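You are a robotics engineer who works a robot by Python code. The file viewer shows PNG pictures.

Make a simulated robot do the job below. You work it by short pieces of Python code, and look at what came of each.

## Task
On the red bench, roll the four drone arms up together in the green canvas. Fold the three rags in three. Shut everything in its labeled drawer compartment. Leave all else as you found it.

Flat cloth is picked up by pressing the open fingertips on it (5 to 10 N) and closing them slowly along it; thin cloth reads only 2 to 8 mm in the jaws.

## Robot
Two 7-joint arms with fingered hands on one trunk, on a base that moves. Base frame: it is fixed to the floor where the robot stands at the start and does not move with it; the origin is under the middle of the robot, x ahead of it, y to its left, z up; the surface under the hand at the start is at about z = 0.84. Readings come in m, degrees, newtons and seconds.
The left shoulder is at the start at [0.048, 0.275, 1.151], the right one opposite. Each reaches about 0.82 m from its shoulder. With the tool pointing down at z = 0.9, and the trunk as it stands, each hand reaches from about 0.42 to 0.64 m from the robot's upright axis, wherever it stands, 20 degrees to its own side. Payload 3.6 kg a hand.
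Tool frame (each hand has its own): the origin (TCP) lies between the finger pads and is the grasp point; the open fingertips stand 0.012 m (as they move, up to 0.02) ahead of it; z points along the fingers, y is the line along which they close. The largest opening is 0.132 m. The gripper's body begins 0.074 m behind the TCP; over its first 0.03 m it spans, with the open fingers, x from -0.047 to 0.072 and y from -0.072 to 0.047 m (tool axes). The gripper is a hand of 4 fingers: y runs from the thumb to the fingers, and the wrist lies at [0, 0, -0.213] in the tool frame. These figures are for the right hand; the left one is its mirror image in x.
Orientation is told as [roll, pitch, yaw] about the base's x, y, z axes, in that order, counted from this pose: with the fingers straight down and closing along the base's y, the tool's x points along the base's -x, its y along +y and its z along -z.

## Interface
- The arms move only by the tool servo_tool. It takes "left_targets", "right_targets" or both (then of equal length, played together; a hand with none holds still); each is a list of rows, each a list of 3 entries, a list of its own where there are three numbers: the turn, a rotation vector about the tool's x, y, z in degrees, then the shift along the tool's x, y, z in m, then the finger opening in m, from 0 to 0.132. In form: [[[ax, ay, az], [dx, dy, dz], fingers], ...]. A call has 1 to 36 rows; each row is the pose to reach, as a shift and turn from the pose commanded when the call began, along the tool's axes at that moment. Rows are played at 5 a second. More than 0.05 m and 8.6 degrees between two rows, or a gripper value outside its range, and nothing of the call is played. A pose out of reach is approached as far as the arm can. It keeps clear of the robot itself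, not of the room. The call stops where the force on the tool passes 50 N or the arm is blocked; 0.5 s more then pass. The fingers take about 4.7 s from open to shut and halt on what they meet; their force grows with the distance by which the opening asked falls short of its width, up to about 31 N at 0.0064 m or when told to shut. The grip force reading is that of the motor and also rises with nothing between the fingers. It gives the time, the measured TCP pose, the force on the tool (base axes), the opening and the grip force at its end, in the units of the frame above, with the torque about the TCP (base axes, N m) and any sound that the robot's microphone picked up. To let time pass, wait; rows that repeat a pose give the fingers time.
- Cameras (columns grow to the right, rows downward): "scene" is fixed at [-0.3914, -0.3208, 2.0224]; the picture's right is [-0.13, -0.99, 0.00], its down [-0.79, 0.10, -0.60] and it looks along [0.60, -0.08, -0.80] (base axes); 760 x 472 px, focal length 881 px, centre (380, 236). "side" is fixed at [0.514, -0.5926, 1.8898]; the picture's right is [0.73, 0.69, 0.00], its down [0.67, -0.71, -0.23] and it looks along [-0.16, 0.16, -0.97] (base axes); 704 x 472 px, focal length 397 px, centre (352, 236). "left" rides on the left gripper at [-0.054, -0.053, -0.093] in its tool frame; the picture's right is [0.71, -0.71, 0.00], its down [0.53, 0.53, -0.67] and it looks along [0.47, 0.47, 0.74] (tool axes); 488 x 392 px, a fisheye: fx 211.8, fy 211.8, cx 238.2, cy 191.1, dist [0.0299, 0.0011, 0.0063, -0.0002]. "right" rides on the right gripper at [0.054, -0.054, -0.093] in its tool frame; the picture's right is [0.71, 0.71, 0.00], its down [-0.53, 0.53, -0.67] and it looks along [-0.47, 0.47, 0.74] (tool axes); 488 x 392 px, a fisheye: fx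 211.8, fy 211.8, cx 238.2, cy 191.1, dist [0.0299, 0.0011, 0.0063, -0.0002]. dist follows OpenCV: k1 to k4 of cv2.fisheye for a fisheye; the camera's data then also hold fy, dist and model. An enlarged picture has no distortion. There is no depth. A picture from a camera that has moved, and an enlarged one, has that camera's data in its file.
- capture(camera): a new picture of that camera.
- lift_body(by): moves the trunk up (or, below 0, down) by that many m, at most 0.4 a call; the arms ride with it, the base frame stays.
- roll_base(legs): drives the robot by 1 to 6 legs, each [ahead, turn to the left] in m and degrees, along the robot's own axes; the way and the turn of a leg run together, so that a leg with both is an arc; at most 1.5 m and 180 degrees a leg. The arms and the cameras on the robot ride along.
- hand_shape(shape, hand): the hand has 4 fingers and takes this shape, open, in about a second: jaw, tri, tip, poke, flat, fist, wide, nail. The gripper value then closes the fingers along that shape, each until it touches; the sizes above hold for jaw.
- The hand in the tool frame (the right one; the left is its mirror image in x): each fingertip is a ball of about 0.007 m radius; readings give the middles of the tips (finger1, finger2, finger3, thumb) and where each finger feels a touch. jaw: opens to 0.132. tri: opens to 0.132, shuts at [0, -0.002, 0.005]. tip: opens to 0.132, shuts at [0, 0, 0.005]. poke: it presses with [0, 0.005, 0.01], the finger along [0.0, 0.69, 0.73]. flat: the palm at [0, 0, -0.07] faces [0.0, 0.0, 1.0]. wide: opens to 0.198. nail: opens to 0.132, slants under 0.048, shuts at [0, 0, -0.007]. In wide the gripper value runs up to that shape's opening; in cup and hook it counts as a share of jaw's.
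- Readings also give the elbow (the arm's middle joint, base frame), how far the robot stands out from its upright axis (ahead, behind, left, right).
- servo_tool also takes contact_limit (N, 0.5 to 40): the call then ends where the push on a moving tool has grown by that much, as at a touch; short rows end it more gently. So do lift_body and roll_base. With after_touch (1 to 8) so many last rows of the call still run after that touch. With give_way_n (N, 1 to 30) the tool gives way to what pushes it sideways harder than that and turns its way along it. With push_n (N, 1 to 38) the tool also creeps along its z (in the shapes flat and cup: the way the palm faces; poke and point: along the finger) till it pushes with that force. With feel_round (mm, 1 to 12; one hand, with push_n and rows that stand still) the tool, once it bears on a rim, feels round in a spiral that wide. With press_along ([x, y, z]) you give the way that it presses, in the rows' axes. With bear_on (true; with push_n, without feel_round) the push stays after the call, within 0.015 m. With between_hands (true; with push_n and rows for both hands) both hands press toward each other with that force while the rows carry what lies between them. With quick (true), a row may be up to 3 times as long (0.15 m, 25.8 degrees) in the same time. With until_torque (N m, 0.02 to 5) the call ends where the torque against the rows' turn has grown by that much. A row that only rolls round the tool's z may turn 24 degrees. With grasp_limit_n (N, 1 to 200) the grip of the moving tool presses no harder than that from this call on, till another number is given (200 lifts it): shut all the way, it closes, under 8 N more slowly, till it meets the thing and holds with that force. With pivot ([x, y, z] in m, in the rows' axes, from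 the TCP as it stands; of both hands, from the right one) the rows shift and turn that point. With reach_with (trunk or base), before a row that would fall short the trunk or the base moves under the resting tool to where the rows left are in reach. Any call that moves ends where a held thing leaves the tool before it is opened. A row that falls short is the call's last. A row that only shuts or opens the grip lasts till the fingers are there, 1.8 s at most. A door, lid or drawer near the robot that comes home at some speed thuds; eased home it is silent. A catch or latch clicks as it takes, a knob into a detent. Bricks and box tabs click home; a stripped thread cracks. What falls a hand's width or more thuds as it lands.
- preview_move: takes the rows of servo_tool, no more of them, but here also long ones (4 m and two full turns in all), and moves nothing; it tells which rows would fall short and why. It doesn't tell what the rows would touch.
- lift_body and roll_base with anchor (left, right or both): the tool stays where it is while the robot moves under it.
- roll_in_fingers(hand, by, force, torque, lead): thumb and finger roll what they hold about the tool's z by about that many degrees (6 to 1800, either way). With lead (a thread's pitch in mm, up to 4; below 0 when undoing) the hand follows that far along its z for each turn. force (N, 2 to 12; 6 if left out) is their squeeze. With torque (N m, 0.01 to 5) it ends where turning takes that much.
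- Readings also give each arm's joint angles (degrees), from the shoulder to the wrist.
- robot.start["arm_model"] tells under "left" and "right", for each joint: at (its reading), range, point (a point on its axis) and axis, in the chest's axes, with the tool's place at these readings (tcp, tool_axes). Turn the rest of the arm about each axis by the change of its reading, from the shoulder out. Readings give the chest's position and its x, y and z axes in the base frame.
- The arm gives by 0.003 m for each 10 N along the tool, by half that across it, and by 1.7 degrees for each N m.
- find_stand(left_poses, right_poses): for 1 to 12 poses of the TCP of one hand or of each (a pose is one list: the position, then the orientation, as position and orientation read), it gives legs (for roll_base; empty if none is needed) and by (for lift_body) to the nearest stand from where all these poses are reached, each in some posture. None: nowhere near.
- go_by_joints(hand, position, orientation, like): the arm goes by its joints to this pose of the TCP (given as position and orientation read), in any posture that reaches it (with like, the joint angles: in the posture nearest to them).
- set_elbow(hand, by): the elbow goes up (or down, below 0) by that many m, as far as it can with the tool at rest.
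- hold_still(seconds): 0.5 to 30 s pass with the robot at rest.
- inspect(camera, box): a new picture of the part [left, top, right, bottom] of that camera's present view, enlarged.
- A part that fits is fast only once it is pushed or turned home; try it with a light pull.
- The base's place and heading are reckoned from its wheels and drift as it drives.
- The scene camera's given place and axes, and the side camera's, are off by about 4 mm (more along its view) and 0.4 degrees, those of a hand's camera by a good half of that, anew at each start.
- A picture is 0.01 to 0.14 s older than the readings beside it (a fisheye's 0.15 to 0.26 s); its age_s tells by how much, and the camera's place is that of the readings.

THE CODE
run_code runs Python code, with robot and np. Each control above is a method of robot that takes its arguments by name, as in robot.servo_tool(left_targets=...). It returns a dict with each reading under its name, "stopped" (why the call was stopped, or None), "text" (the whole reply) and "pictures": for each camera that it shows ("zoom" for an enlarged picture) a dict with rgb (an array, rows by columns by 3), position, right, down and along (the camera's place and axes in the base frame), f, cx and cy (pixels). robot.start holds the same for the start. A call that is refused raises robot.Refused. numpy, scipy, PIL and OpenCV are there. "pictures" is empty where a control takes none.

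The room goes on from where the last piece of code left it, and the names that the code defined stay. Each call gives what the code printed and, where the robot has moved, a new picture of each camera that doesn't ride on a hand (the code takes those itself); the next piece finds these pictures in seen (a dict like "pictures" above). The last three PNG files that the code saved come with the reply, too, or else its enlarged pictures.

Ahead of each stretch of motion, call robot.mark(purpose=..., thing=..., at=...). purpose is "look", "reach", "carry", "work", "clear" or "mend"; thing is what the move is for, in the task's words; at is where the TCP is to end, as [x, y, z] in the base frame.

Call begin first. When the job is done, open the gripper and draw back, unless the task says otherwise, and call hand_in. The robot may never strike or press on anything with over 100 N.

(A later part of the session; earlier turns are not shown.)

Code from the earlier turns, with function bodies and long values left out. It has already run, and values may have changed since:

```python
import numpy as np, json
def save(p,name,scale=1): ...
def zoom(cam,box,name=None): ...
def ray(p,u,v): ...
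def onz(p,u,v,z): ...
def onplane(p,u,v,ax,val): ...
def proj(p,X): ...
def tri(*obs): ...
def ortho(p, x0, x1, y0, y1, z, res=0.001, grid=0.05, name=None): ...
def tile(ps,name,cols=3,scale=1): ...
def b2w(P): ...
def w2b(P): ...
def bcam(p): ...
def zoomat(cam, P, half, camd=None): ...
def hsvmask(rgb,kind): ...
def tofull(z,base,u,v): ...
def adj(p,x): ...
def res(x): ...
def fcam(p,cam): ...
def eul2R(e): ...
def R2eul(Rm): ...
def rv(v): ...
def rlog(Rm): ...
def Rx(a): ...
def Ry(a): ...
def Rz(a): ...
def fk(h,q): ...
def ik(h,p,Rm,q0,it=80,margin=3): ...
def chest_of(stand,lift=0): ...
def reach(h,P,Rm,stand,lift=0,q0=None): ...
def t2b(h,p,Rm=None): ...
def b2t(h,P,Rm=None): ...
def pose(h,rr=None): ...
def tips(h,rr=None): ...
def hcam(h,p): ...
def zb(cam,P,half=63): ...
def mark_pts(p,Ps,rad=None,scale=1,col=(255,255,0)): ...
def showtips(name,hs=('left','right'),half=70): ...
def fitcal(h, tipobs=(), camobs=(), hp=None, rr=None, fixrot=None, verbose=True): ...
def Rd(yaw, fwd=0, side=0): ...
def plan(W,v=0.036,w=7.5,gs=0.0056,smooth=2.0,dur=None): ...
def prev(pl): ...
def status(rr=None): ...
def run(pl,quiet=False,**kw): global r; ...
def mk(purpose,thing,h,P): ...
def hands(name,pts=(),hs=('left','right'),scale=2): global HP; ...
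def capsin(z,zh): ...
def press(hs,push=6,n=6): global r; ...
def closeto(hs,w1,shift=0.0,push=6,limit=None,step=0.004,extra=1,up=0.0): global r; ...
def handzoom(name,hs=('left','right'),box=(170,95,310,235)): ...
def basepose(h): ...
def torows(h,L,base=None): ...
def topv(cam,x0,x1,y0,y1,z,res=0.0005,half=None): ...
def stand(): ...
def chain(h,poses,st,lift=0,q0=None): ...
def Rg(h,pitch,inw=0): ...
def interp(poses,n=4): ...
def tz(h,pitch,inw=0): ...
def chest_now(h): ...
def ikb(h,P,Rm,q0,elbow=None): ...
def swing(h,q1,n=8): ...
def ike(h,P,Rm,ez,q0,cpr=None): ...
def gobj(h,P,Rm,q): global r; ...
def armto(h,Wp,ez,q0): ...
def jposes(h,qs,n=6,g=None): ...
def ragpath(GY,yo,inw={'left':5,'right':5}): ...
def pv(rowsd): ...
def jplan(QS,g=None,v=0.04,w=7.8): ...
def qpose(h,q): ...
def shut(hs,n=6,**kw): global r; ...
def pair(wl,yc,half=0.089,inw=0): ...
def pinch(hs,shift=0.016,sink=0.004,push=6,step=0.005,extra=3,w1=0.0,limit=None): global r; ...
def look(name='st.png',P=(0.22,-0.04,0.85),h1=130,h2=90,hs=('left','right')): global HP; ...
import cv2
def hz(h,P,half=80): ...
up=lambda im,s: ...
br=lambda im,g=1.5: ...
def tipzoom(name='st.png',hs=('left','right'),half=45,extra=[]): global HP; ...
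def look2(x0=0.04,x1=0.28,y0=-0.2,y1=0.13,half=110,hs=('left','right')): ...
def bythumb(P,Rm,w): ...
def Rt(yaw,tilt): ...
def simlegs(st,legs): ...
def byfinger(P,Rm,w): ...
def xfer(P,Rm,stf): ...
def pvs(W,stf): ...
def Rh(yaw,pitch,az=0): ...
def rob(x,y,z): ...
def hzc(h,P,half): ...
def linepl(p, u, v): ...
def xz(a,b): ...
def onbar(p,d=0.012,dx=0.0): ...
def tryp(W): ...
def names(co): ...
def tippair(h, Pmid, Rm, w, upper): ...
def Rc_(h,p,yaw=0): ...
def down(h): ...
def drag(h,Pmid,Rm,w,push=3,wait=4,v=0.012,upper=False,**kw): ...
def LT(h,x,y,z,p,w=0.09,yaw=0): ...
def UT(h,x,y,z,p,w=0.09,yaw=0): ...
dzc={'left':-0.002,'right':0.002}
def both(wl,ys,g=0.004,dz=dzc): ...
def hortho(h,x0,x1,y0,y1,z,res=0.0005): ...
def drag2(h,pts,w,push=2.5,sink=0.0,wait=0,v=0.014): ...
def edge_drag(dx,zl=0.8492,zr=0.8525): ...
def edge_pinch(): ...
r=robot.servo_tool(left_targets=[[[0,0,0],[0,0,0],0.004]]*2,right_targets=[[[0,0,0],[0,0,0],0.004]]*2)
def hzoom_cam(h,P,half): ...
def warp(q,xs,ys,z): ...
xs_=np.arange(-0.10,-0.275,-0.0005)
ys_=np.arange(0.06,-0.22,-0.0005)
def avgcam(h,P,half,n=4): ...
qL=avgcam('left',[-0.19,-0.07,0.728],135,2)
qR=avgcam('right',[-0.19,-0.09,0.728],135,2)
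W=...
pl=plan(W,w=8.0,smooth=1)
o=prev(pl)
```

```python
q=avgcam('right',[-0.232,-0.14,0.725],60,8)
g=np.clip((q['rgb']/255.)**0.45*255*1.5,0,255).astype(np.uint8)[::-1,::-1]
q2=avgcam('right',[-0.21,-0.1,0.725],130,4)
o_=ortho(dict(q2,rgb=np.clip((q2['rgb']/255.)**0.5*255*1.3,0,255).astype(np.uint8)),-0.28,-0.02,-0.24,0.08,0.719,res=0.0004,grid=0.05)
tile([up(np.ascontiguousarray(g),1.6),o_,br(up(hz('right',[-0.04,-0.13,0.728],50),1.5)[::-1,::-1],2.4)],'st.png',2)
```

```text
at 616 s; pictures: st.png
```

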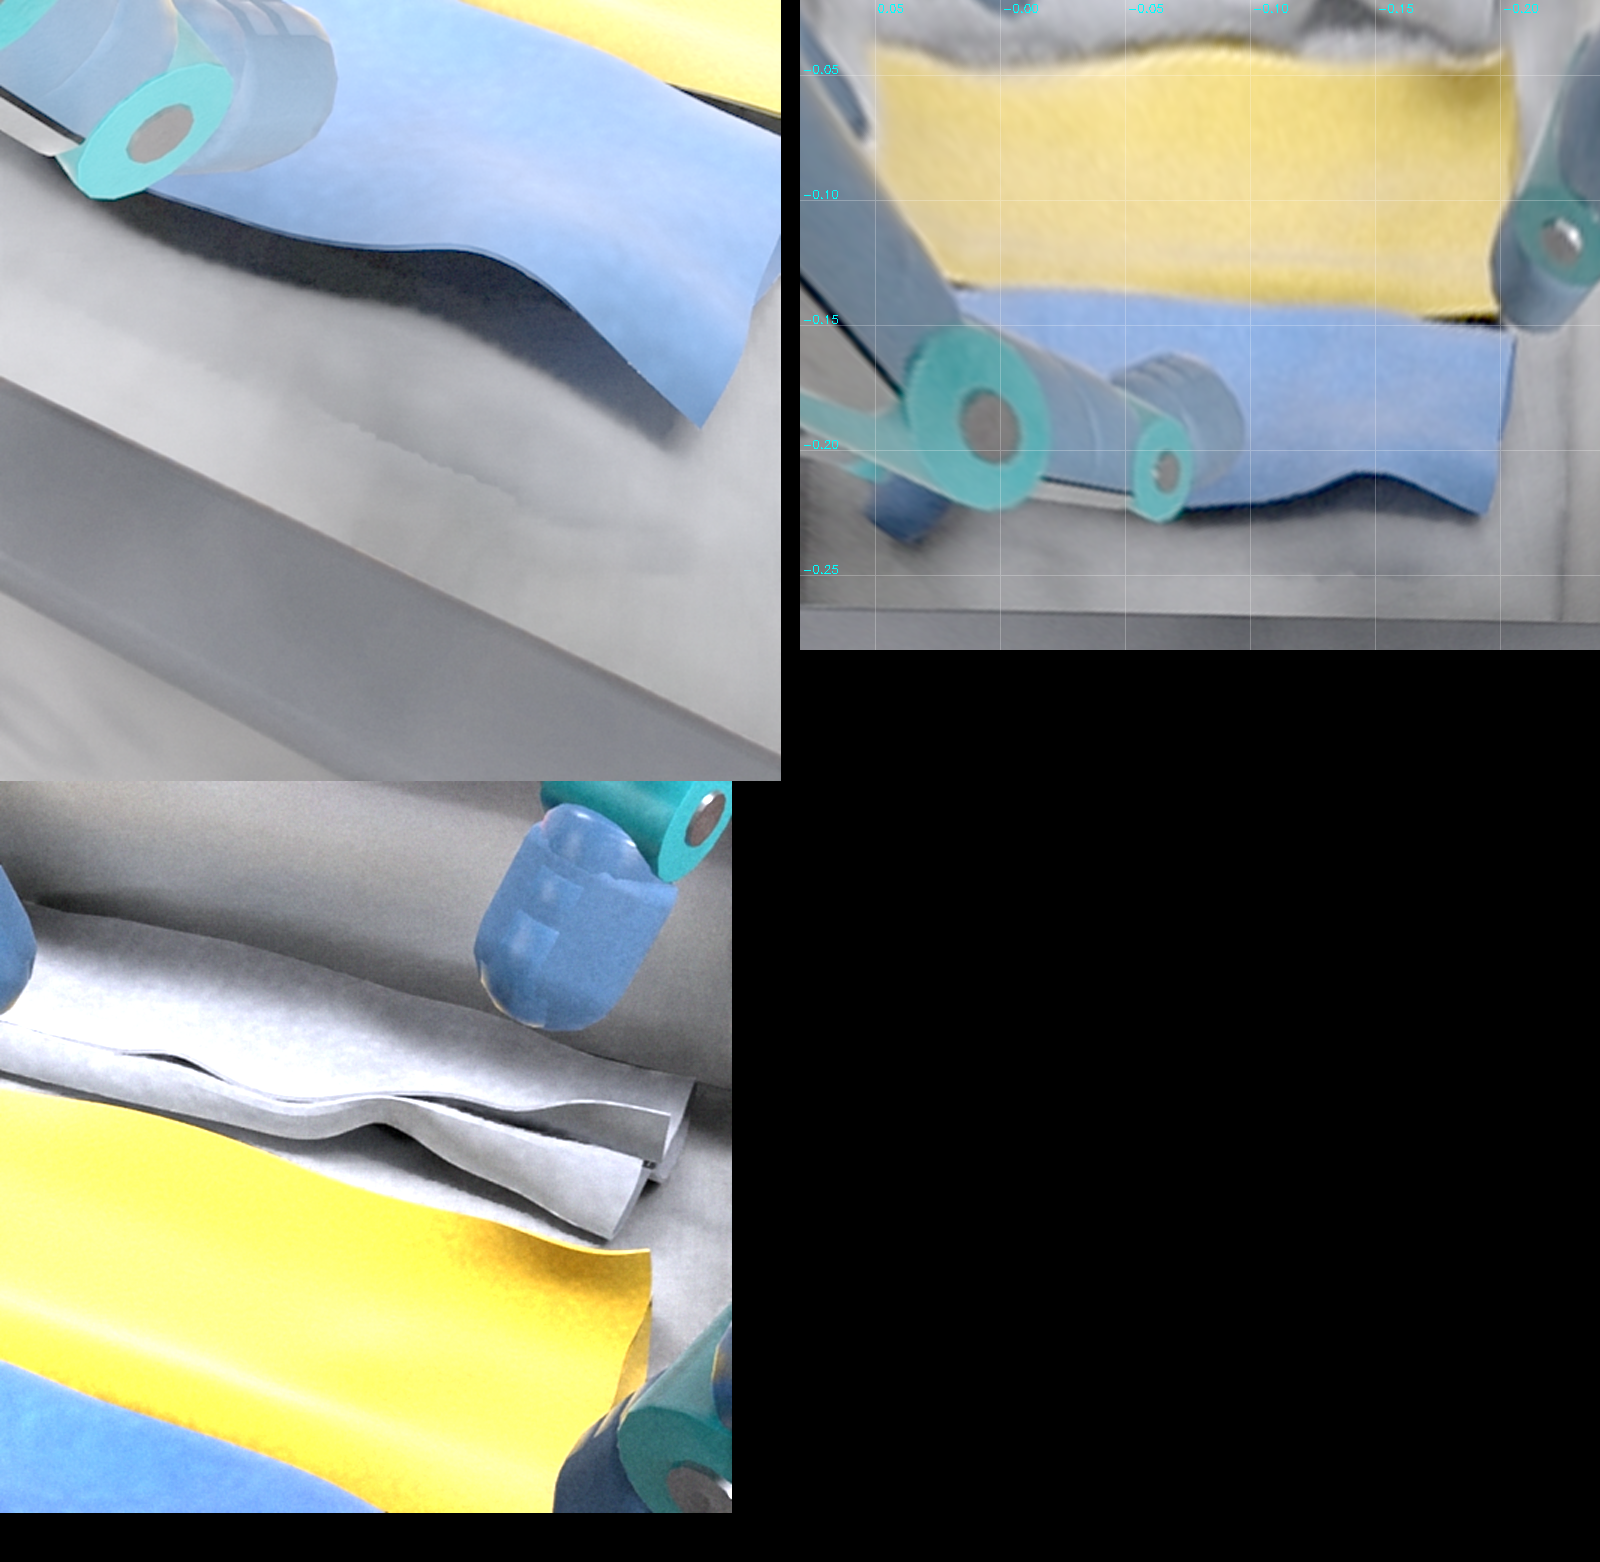

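```python
W={'right':[([-0.235,-0.168,0.842],Rd(12,17),0.067),([-0.212,-0.178,0.822],Rd(45,15),0.067)]}
pl=plan(W,w=8.0,smooth=1); o=prev(pl)
if 'every row is in reach' in o['text']:
    mk('look','blue rag','right',W['right'][-1][0]); run(pl)
    HP={h:robot.capture(camera=h)['pictures'][h] for h in ('left','right')}
    print(hcam('right',HP['right'])['position'])
    q=avgcam('right',[-0.2,-0.195,0.728],55,6)
    tile([br(up(HP['right']['rgb'],1.6),1.8),up(np.clip((q['rgb']/255.)**0.6*255*1.6,0,255).astype(np.uint8),1.8)],'st.png',2)
```

```text
10 rows: every row is in reach
right fingertips at the last pose, as now bent (base frame): [[-0.18, -0.521, 0.803], [-0.167, -0.466, 0.803], [-0.114, -0.479, 0.817], [-0.126, -0.535, 0.817]]
t 618.3 stopped None {"right joints allow a turn about the tool's z of": [280.0, -200.0]}
  left [-0.2321 -0.0191  0.8111] [-11.5 -11.1  45.9] F [-0.7 -0.7 -0.5] w 0.067 gf 0.1 q [71, 19, -100, 113, 46, -80, -106] el [-0.2   0.24  1.12] {}
  right [-0.2119 -0.1779  0.8225] [-10.6 -10.4  46.4] F [-0.5 -0.2 -0.2] w 0.067 gf 0.0 q [60, 37, -92, 122, 40, -81, -32] el [-0.24 -0.46  1.11] {"right joints allow a turn about the tool's z of": [280.0, -200.0]}
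[-0.23474462 -0.25490324  0.91343317]
at 618 s; pictures: scene, side, st.png
```

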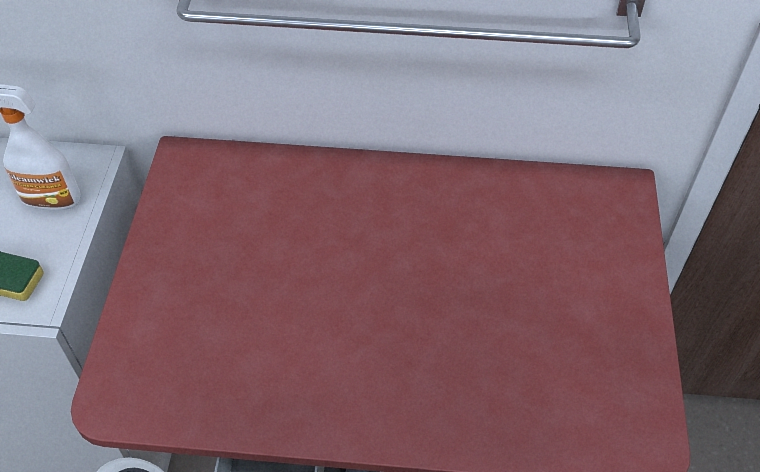

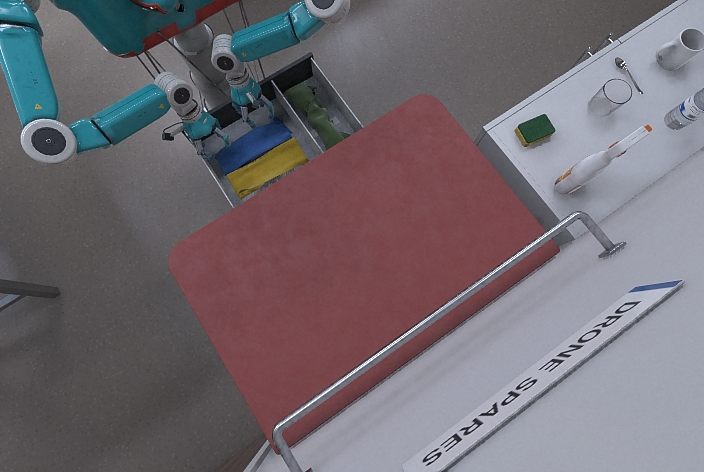

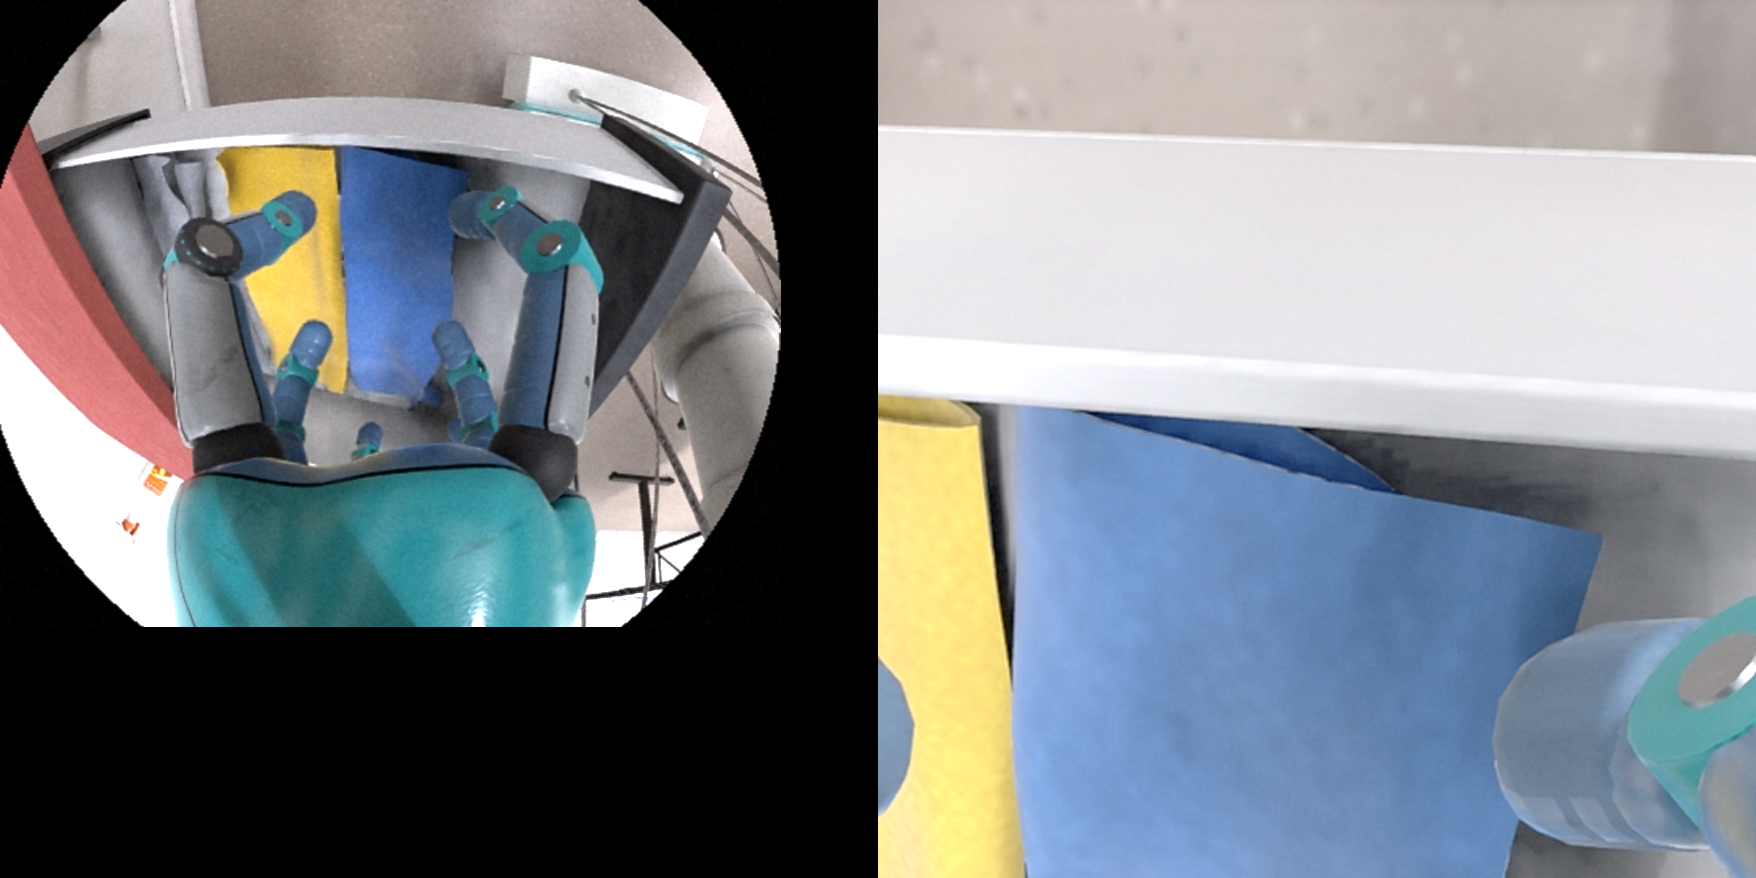

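```python
ch=np.array(r['chest position']); print(stand(),ch)
st_=stand(); yl,yr=-0.027,-0.153
for h,y in (('left',yl),('right',yr)):
    L=[([-0.233,y,0.745],Rc_(h,14)),([-0.205,y,0.745],Rc_(h,27)),([-0.22,y,0.785],Rc_(h,5)),([-0.255,y,0.775],Rc_(h,-20)),([-0.222,y,0.738],Rc_(h,-32)),([-0.19,y,0.745],Rc_(h,-32))]
    print(h,*chain(h,L,st_,0.09,q0=[71,19,-100,113,46,-80,-106]),sep='\n  ')
W={h:[([-0.22,y,0.81],Rc_(h,15)),([-0.233,y,0.745],Rc_(h,14)),([-0.205,y,0.745],Rc_(h,27)),([-0.22,y,0.785],Rc_(h,5)),([-0.255,y,0.775],Rc_(h,-20)),([-0.222,y,0.738],Rc_(h,-32)),([-0.19,y,0.745],Rc_(h,-32))] for h,y in (('left',yl),('right',yr))}
pv(W)
```

```text
(np.float64(-0.533), np.float64(-0.053), np.float64(-0.5)) [-0.427  -0.3043  1.218 ]
left
  [65, 15, -104, 101, 41, -73, -109] ez1.08
  [64, 13, -107, 101, 28, -79, -103] ez1.07
  [70, 19, -98, 102, 58, -71, -118] ez1.11
  [66, 18, -93, 89, 85, -70, -141] ez1.09
  [58, 9, -84, 60, 92, -81, -166] ez1.05
  [59, 8, -80, 54, 90, -85, -169] X0.004 ez1.05
right
  [64, 27, -107, 111, 36, -71, -110] ez1.09
  [61, 25, -108, 110, 21, -78, -105] ez1.07
  [69, 31, -101, 112, 54, -68, -120] ez1.12
  [66, 29, -97, 98, 85, -67, -144] ez1.11
  [57, 21, -85, 71, 92, -81, -167] ez1.05
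  [57, 20, -81, 67, 90, -84, -169] X0.005 ez1.05
    left hand would fall short: row 7 (row 7: joint 7 at its end (1 is at the shoulder); short by 0.004 m and 0.0 degrees; another posture of the arm reaches the last pose; with reach_with the robot looks for a place from which the rows are in reach) / right hand would fall short: row 7 (row 7: joint 7 at its end (1 is at the shoulder); short by 0.009 m and 0.0 degrees; another posture of the arm reaches the last pose; with reach_with the robot looks for a place from which the rows are in reach)
at 618 s; pictures: scene, side
```

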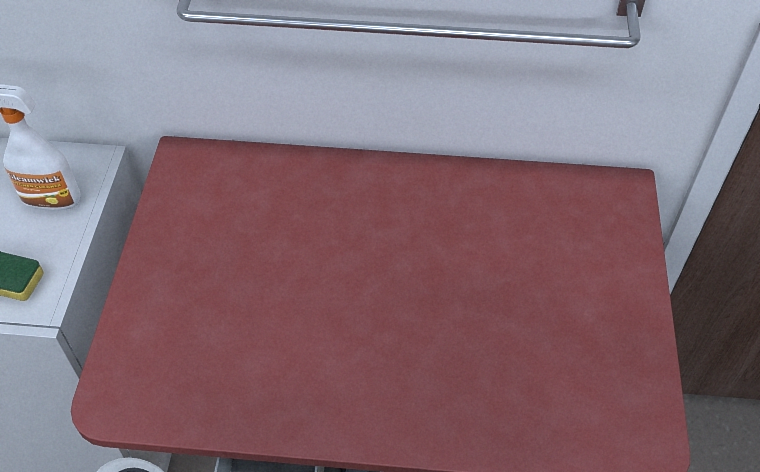

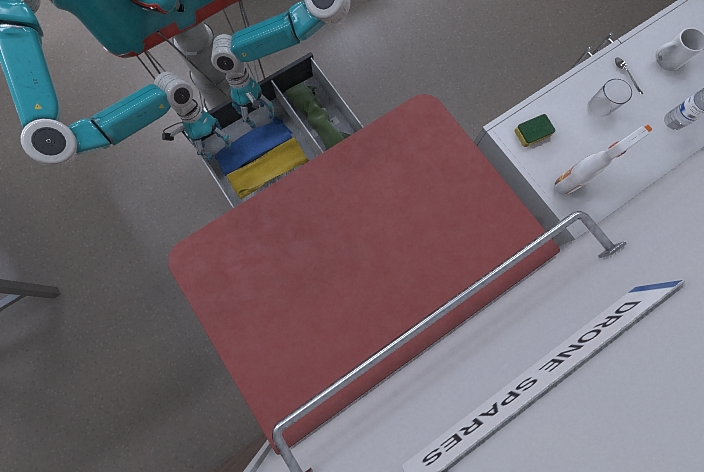

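```python
w_=0.06
W={'right':[([-0.226,-0.165,0.815],Rd(100,15),0.064),LT('right',-0.259,yr,0.785,15,w_),LT('right',-0.259,yr,0.742,16,w_),LT('right',-0.252,yr,0.7275+dzc['right'],20,w_),LT('right',-0.228,yr,0.7275+dzc['right'],28,w_)],
   'left':[LT('left',-0.259,-0.021,0.793,16,0.064),LT('left',-0.259,yl,0.783,15,w_),LT('left',-0.259,yl,0.738,16,w_),LT('left',-0.252,yl,0.7275+dzc['left'],20,w_),LT('left',-0.228,yl,0.7275+dzc['left'],28,w_)]}
pl=plan(W,v=[0.03,0.03,0.02,0.008,0.007],w=8,smooth=1.2); o=prev(pl)
if 'every row is in reach' in o['text']:
    mk('mend','blue rag','right',W['right'][-1][0]); run(pl)
print(tips('left').round(4),tips('right').round(4))
def drawer_look(z=0.728):
    global HP
    HP={h:robot.capture(camera=h)['pictures'][h] for h in ('left','right')}
    tile([br(up(hz(h,pose(h)[0],135),1.6),2.1) for h in HP]+[br(topv('side',-0.34,-0.10,-0.25,0.10,z),1.7)],'st.png',2)
drawer_look()
```

```text
20 rows: every row is in reach
left fingertips at the last pose, as now bent (base frame): [[-0.072, -0.335, 0.754], [-0.121, -0.323, 0.726], [-0.134, -0.38, 0.726], [-0.085, -0.391, 0.754]]
right fingertips at the last pose, as now bent (base frame): [[-0.118, -0.51, 0.749], [-0.166, -0.499, 0.722], [-0.153, -0.444, 0.722], [-0.104, -0.455, 0.748]]
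t 622.8 stopped None {"left joints allow a turn about the tool's z of": [90.0, -250.0], "right joints allow a turn about the tool's z of": [310.0, -80.0]}
  left [-0.2074 -0.0272  0.744 ] [-20.8 -19.6  48.6] F [-0.5 -0.7 -1.1] w 0.0599 gf 0.0 q [64, 11, -109, 100, 28, -79, -101] el [-0.22  0.21  1.07] {"left joints allow a turn about the tool's z of": [90.0, -250.0]}
  right [-0.2072 -0.1532  0.7468] [-20.8  19.6 131.3] F [-0.6 -0.2 -0.2] w 0.0588 gf 0.0 q [72, 18, -122, 108, 25, -72, -89] el [-0.2  -0.35  1.12] {"right joints allow a turn about the tool's z of": [310.0, -80.0]}
[[-1.819e-01 -5.000e-04  7.522e-01]
 [-2.270e-01 -2.300e-03  7.280e-01]
 [-2.281e-01 -5.320e-02  7.268e-01]
 [-1.813e-01 -5.340e-02  7.512e-01]] [[-0.1826 -0.18    0.7551]
 [-0.2286 -0.1792  0.7292]
 [-0.2276 -0.1271  0.7289]
 [-0.1814 -0.1271  0.7545]]
at 623 s; pictures: scene, side, st.png
```

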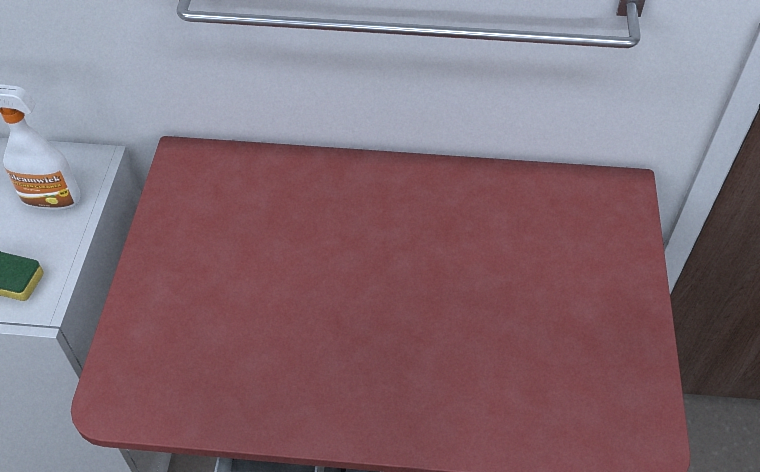

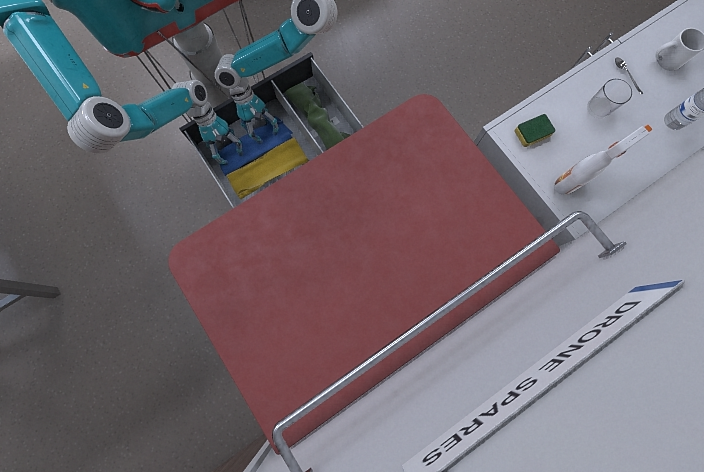

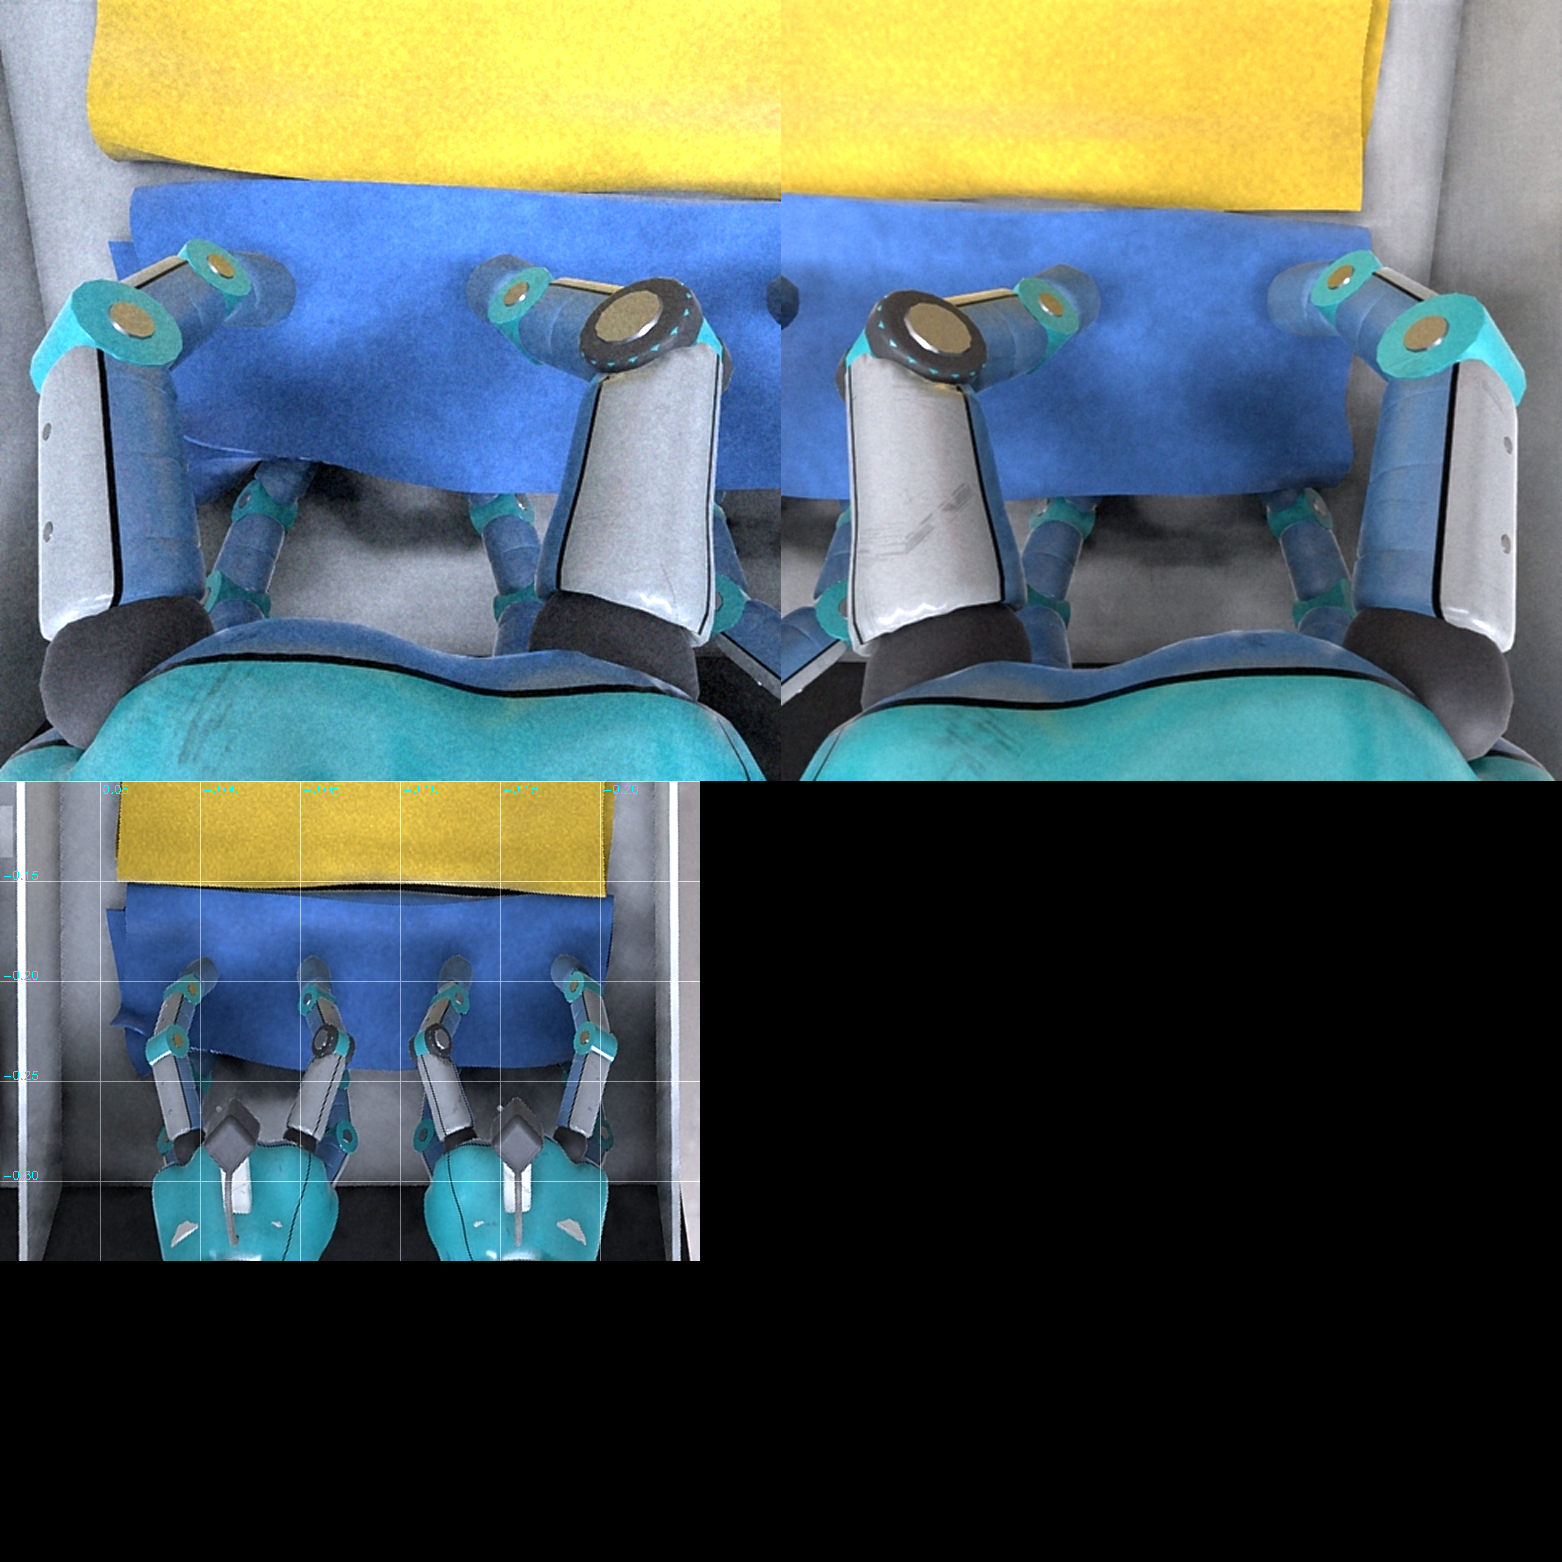

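```python
W={h:[LT(h,-0.212,y,0.7275+dzc[h],29,0.06),LT(h,-0.204,y,0.738+dzc[h],30,0.05),LT(h,-0.201,y,0.750+dzc[h],32,0.034)] for h,y in (('left',yl),('right',yr))}
pl=plan(W,v=0.006,smooth=1); o=prev(pl)
if 'every row is in reach' in o['text']:
    run(pl,grasp_limit_n=4)
print(tips('left').round(4),tips('right').round(4))
drawer_look()
```

```text
9 rows: every row is in reach
left fingertips at the last pose, as now bent (base frame): [[-0.058, -0.341, 0.773], [-0.101, -0.332, 0.746], [-0.113, -0.382, 0.745], [-0.069, -0.392, 0.772]]
right fingertips at the last pose, as now bent (base frame): [[-0.103, -0.512, 0.768], [-0.145, -0.502, 0.74], [-0.133, -0.451, 0.74], [-0.09, -0.461, 0.768]]
t 625.0 stopped None {"left joints allow a turn about the tool's z of": [90.0, -250.0], "right joints allow a turn about the tool's z of": [310.0, -80.0]}
  left [-0.19   -0.0272  0.7611] [-23.7 -21.7  50. ] F [-0.5 -0.2 -1.3] w 0.0359 gf 0.0 q [66, 12, -109, 101, 27, -80, -100] el [-0.22  0.21  1.08] {"left joints allow a turn about the tool's z of": [90.0, -250.0]}
  right [-0.1895 -0.1531  0.7658] [-23.9  22.  130.2] F [-0.6 -0.2 -0.4] w 0.034 gf 0.2 q [74, 18, -122, 110, 24, -74, -88] el [-0.2  -0.35  1.14] {"right joints allow a turn about the tool's z of": [310.0, -80.0]}
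[[-0.1749 -0.0119  0.7666]
 [-0.2004 -0.0139  0.7501]
 [-0.2002 -0.0421  0.7503]
 [-0.1743 -0.0433  0.7655]] [[-0.1743 -0.1693  0.7704]
 [-0.2001 -0.1684  0.7548]
 [-0.1998 -0.1389  0.7545]
 [-0.174  -0.1377  0.7701]]
at 626 s; pictures: scene, side, st.png
```

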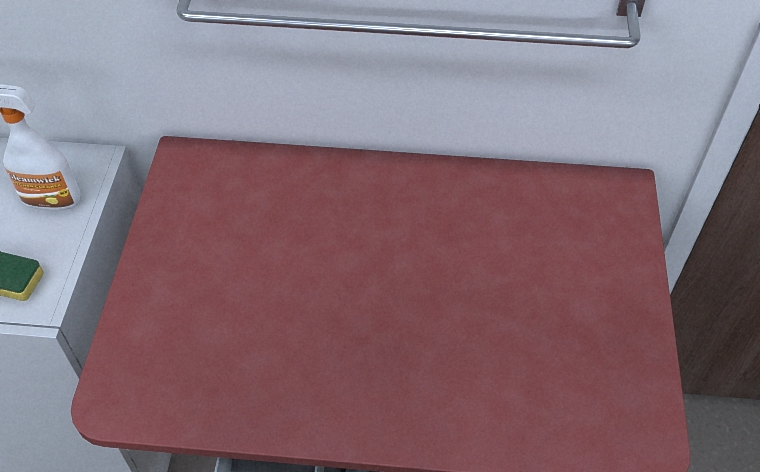

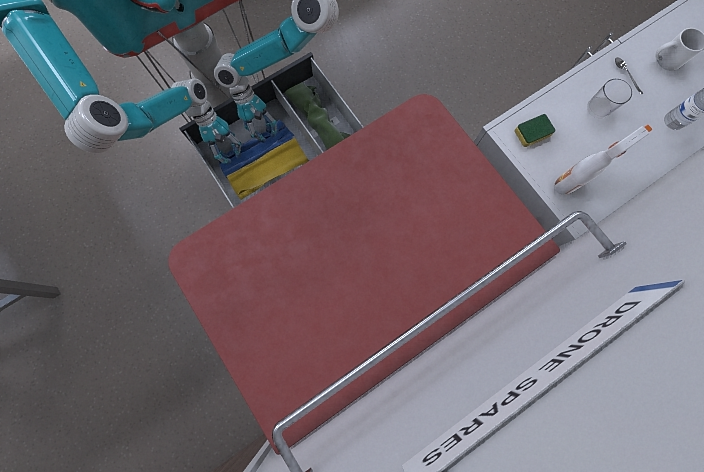

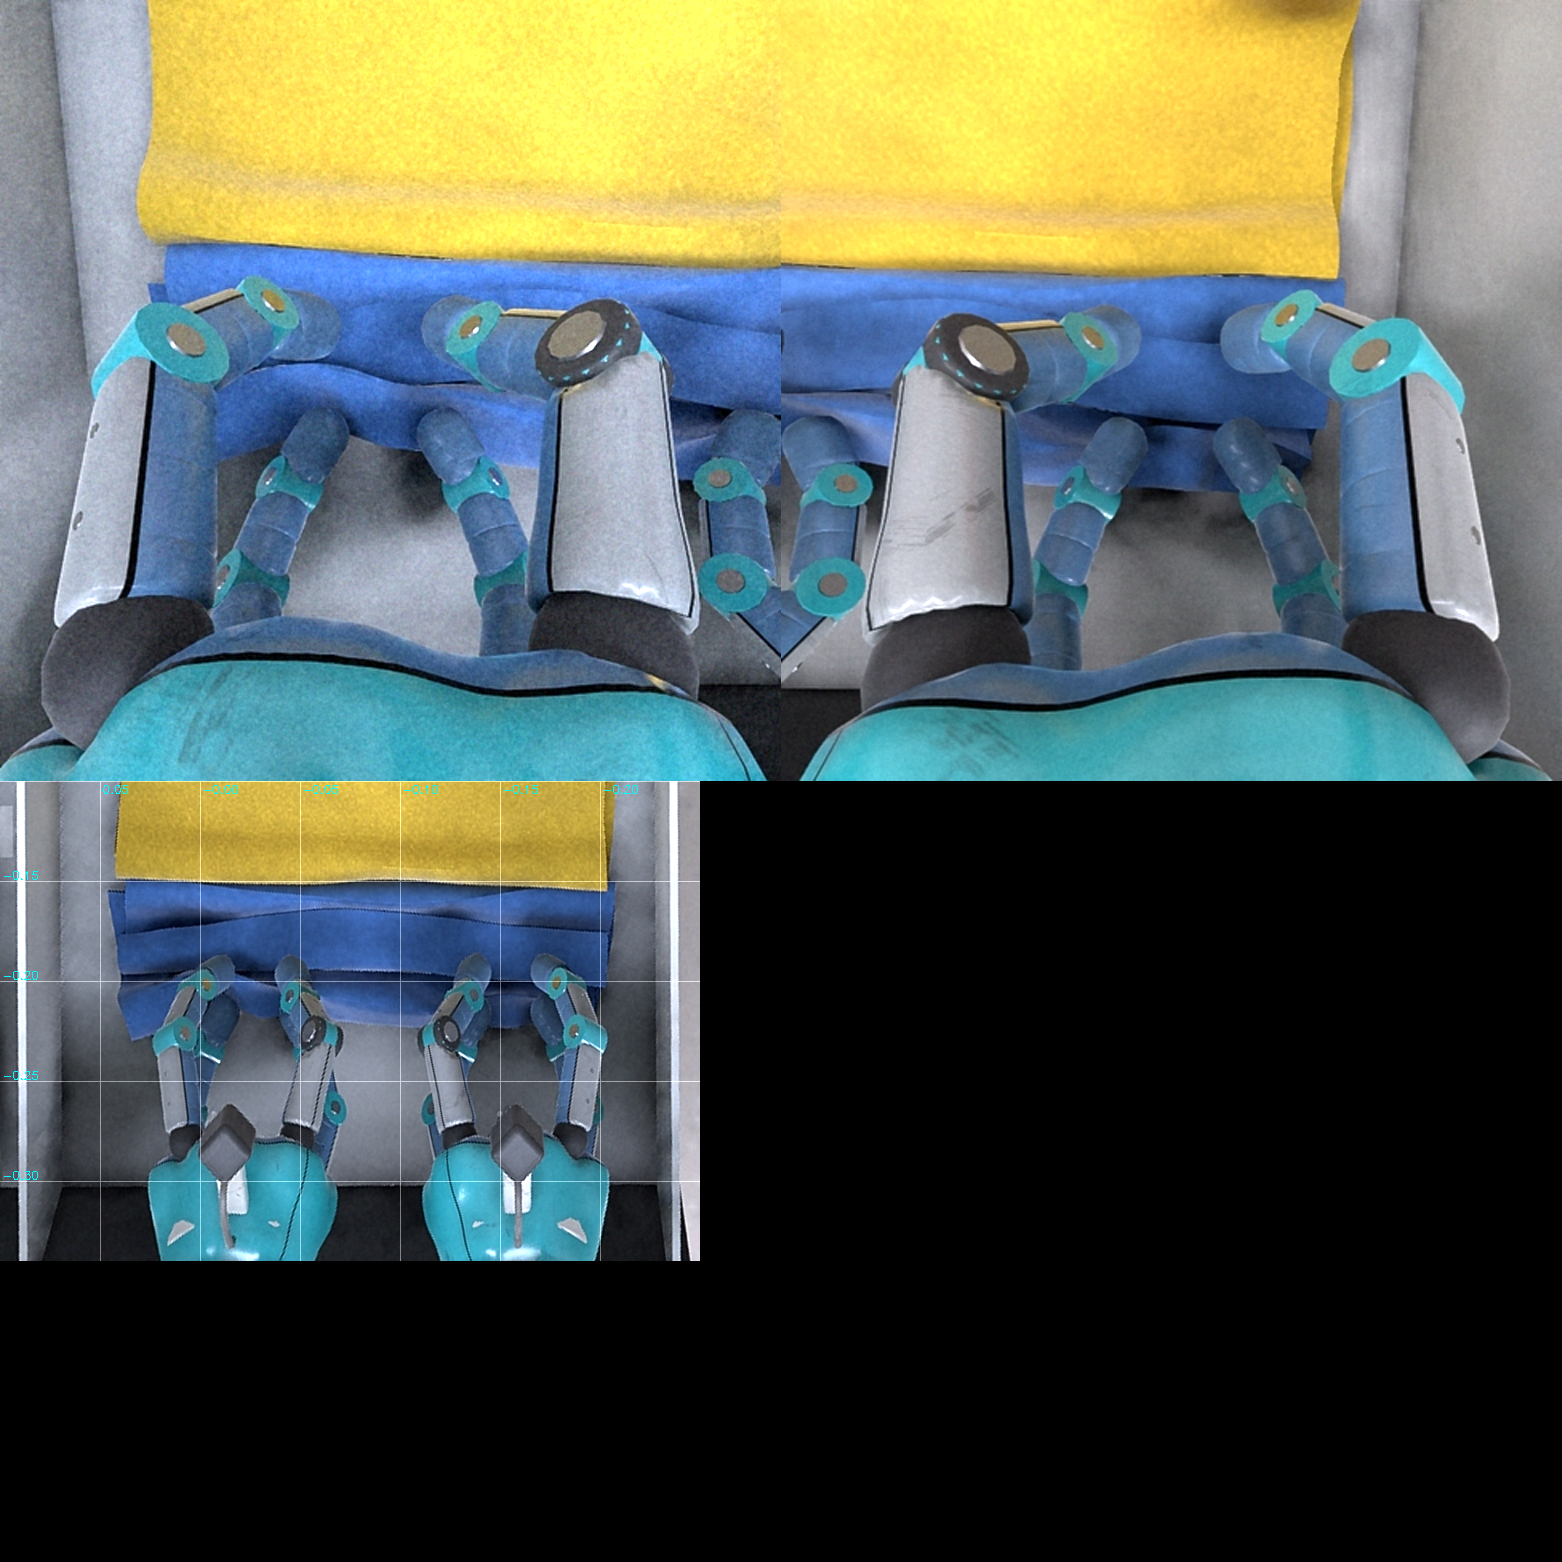

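```python
def gam(im,g=0.7,k=1.7): return np.clip((np.asarray(im)/255.)**g*255*k,0,255).astype(np.uint8)
ims=[gam(zb('side',[-0.19,y,0.73],17)['rgb'][::-1,::-1]) for y in (0.0,-0.08,-0.16)]
ims+=[gam(up(avgcam(h,P,50,4)['rgb'].astype(np.uint8),1.3)) for h,P in (('left',[-0.195,-0.09,0.73]),('right',[-0.195,-0.09,0.73]),('left',[-0.195,-0.02,0.73]))]
tile(ims,'st.png',2)
```

```text
at 626 s; pictures: st.png
```

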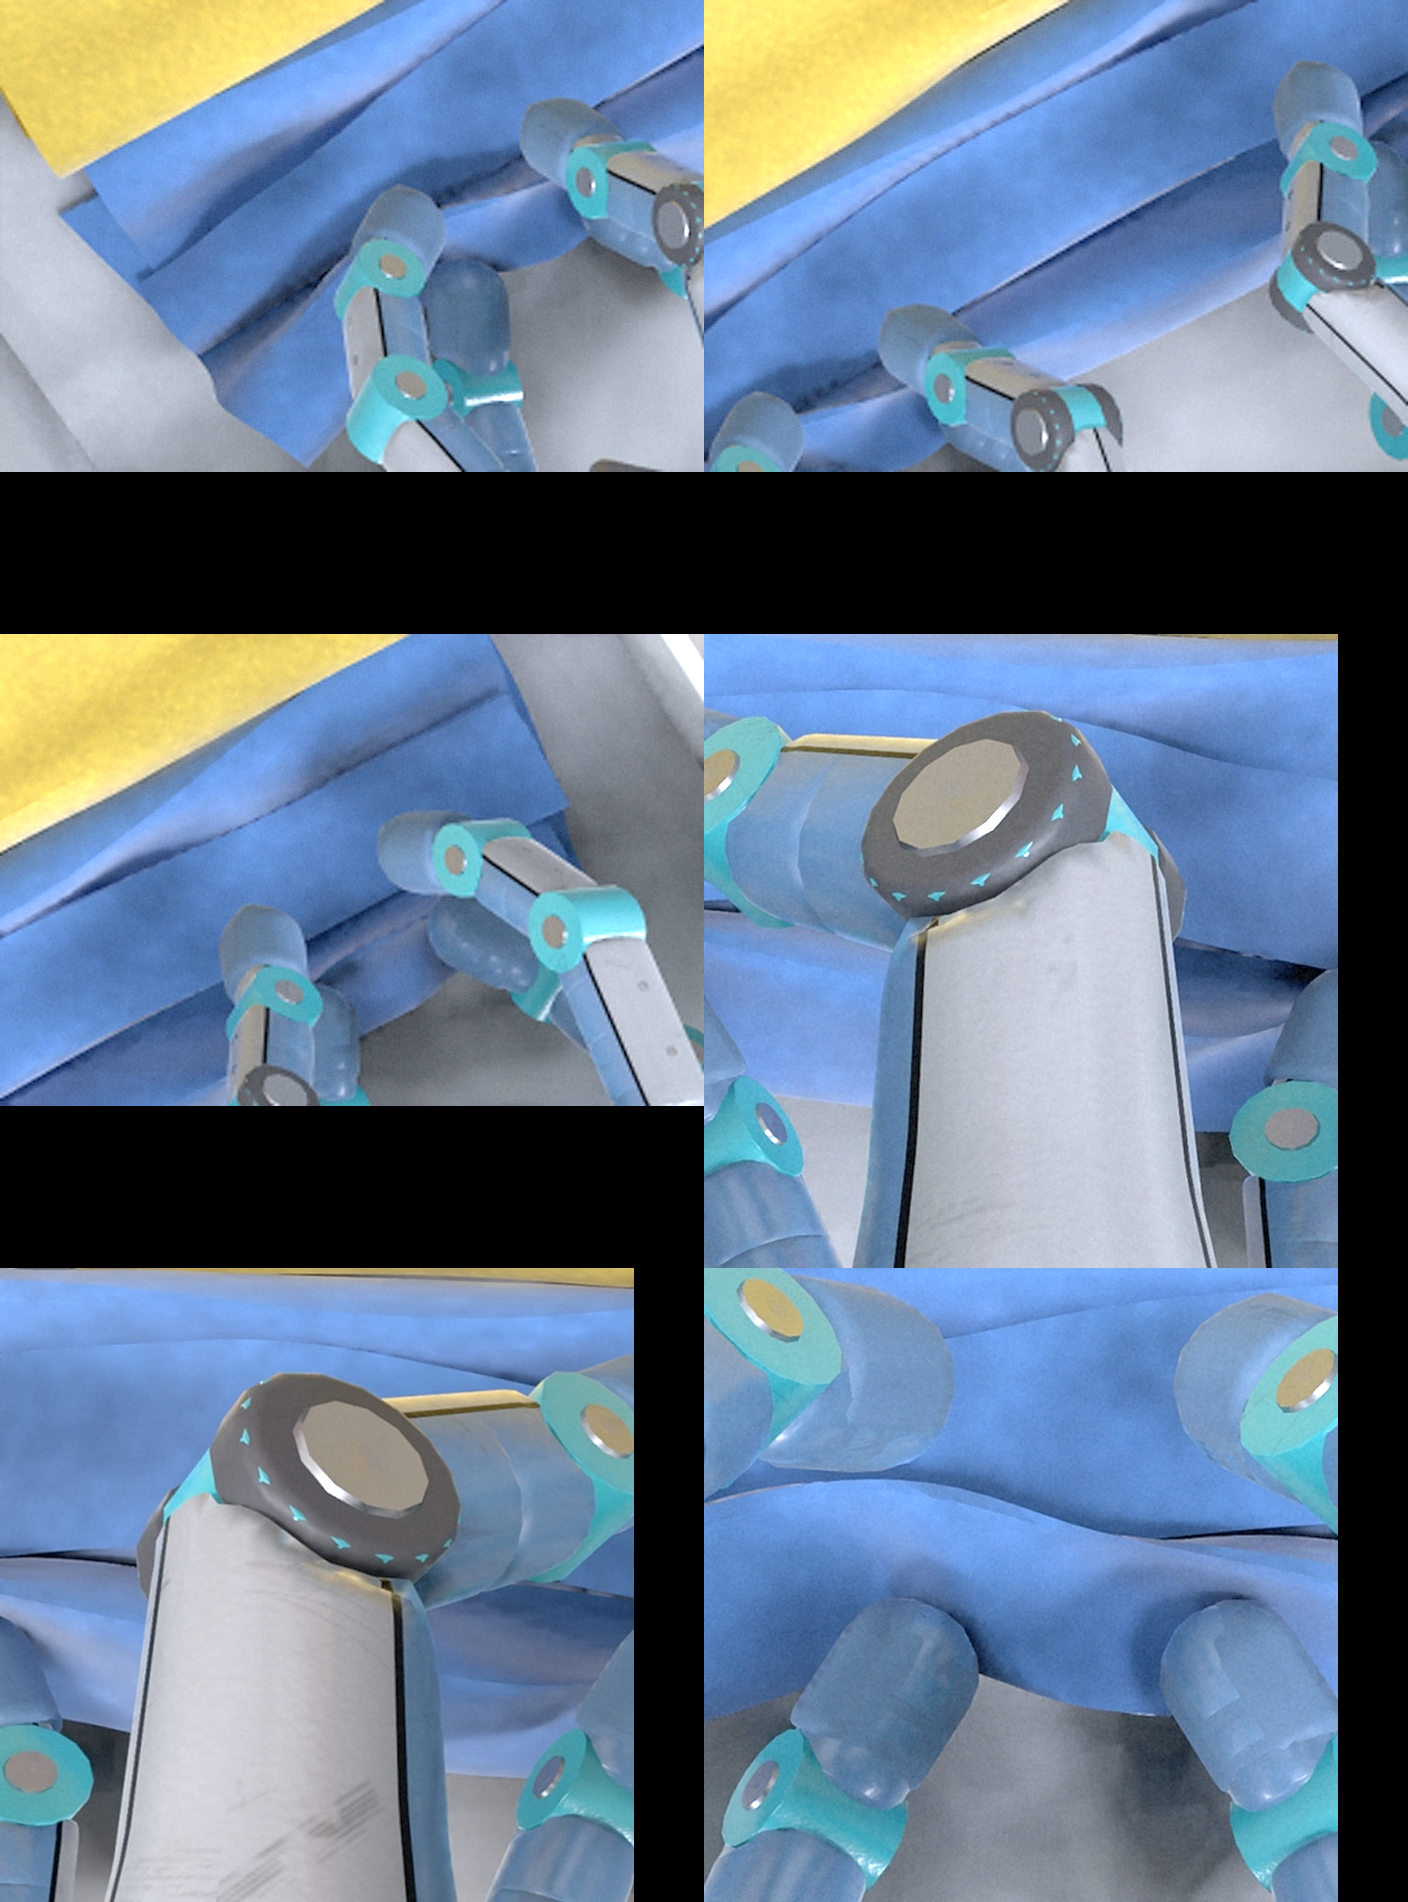

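```python
qL=avgcam('left',[-0.19,-0.04,0.728],150,3); qR=avgcam('right',[-0.19,-0.13,0.728],150,3)
print(qL['position'].round(3),qR['position'].round(3))
def og(q,z): 
    q=dict(q); q['rgb']=gam(q['rgb'],0.8,2.0); return ortho(q,-0.26,-0.13,-0.22,0.06,z,res=0.00025,grid=0.02)
tile([og(qL,0.728),og(qR,0.728),gam(topv('side',-0.26,-0.13,-0.22,0.06,0.728,res=0.00025),0.8,1.7)],'st.png',1)
```

```text
[-0.174 -0.026  0.879] [-0.175 -0.154  0.886]
at 626 s; pictures: st.png
```

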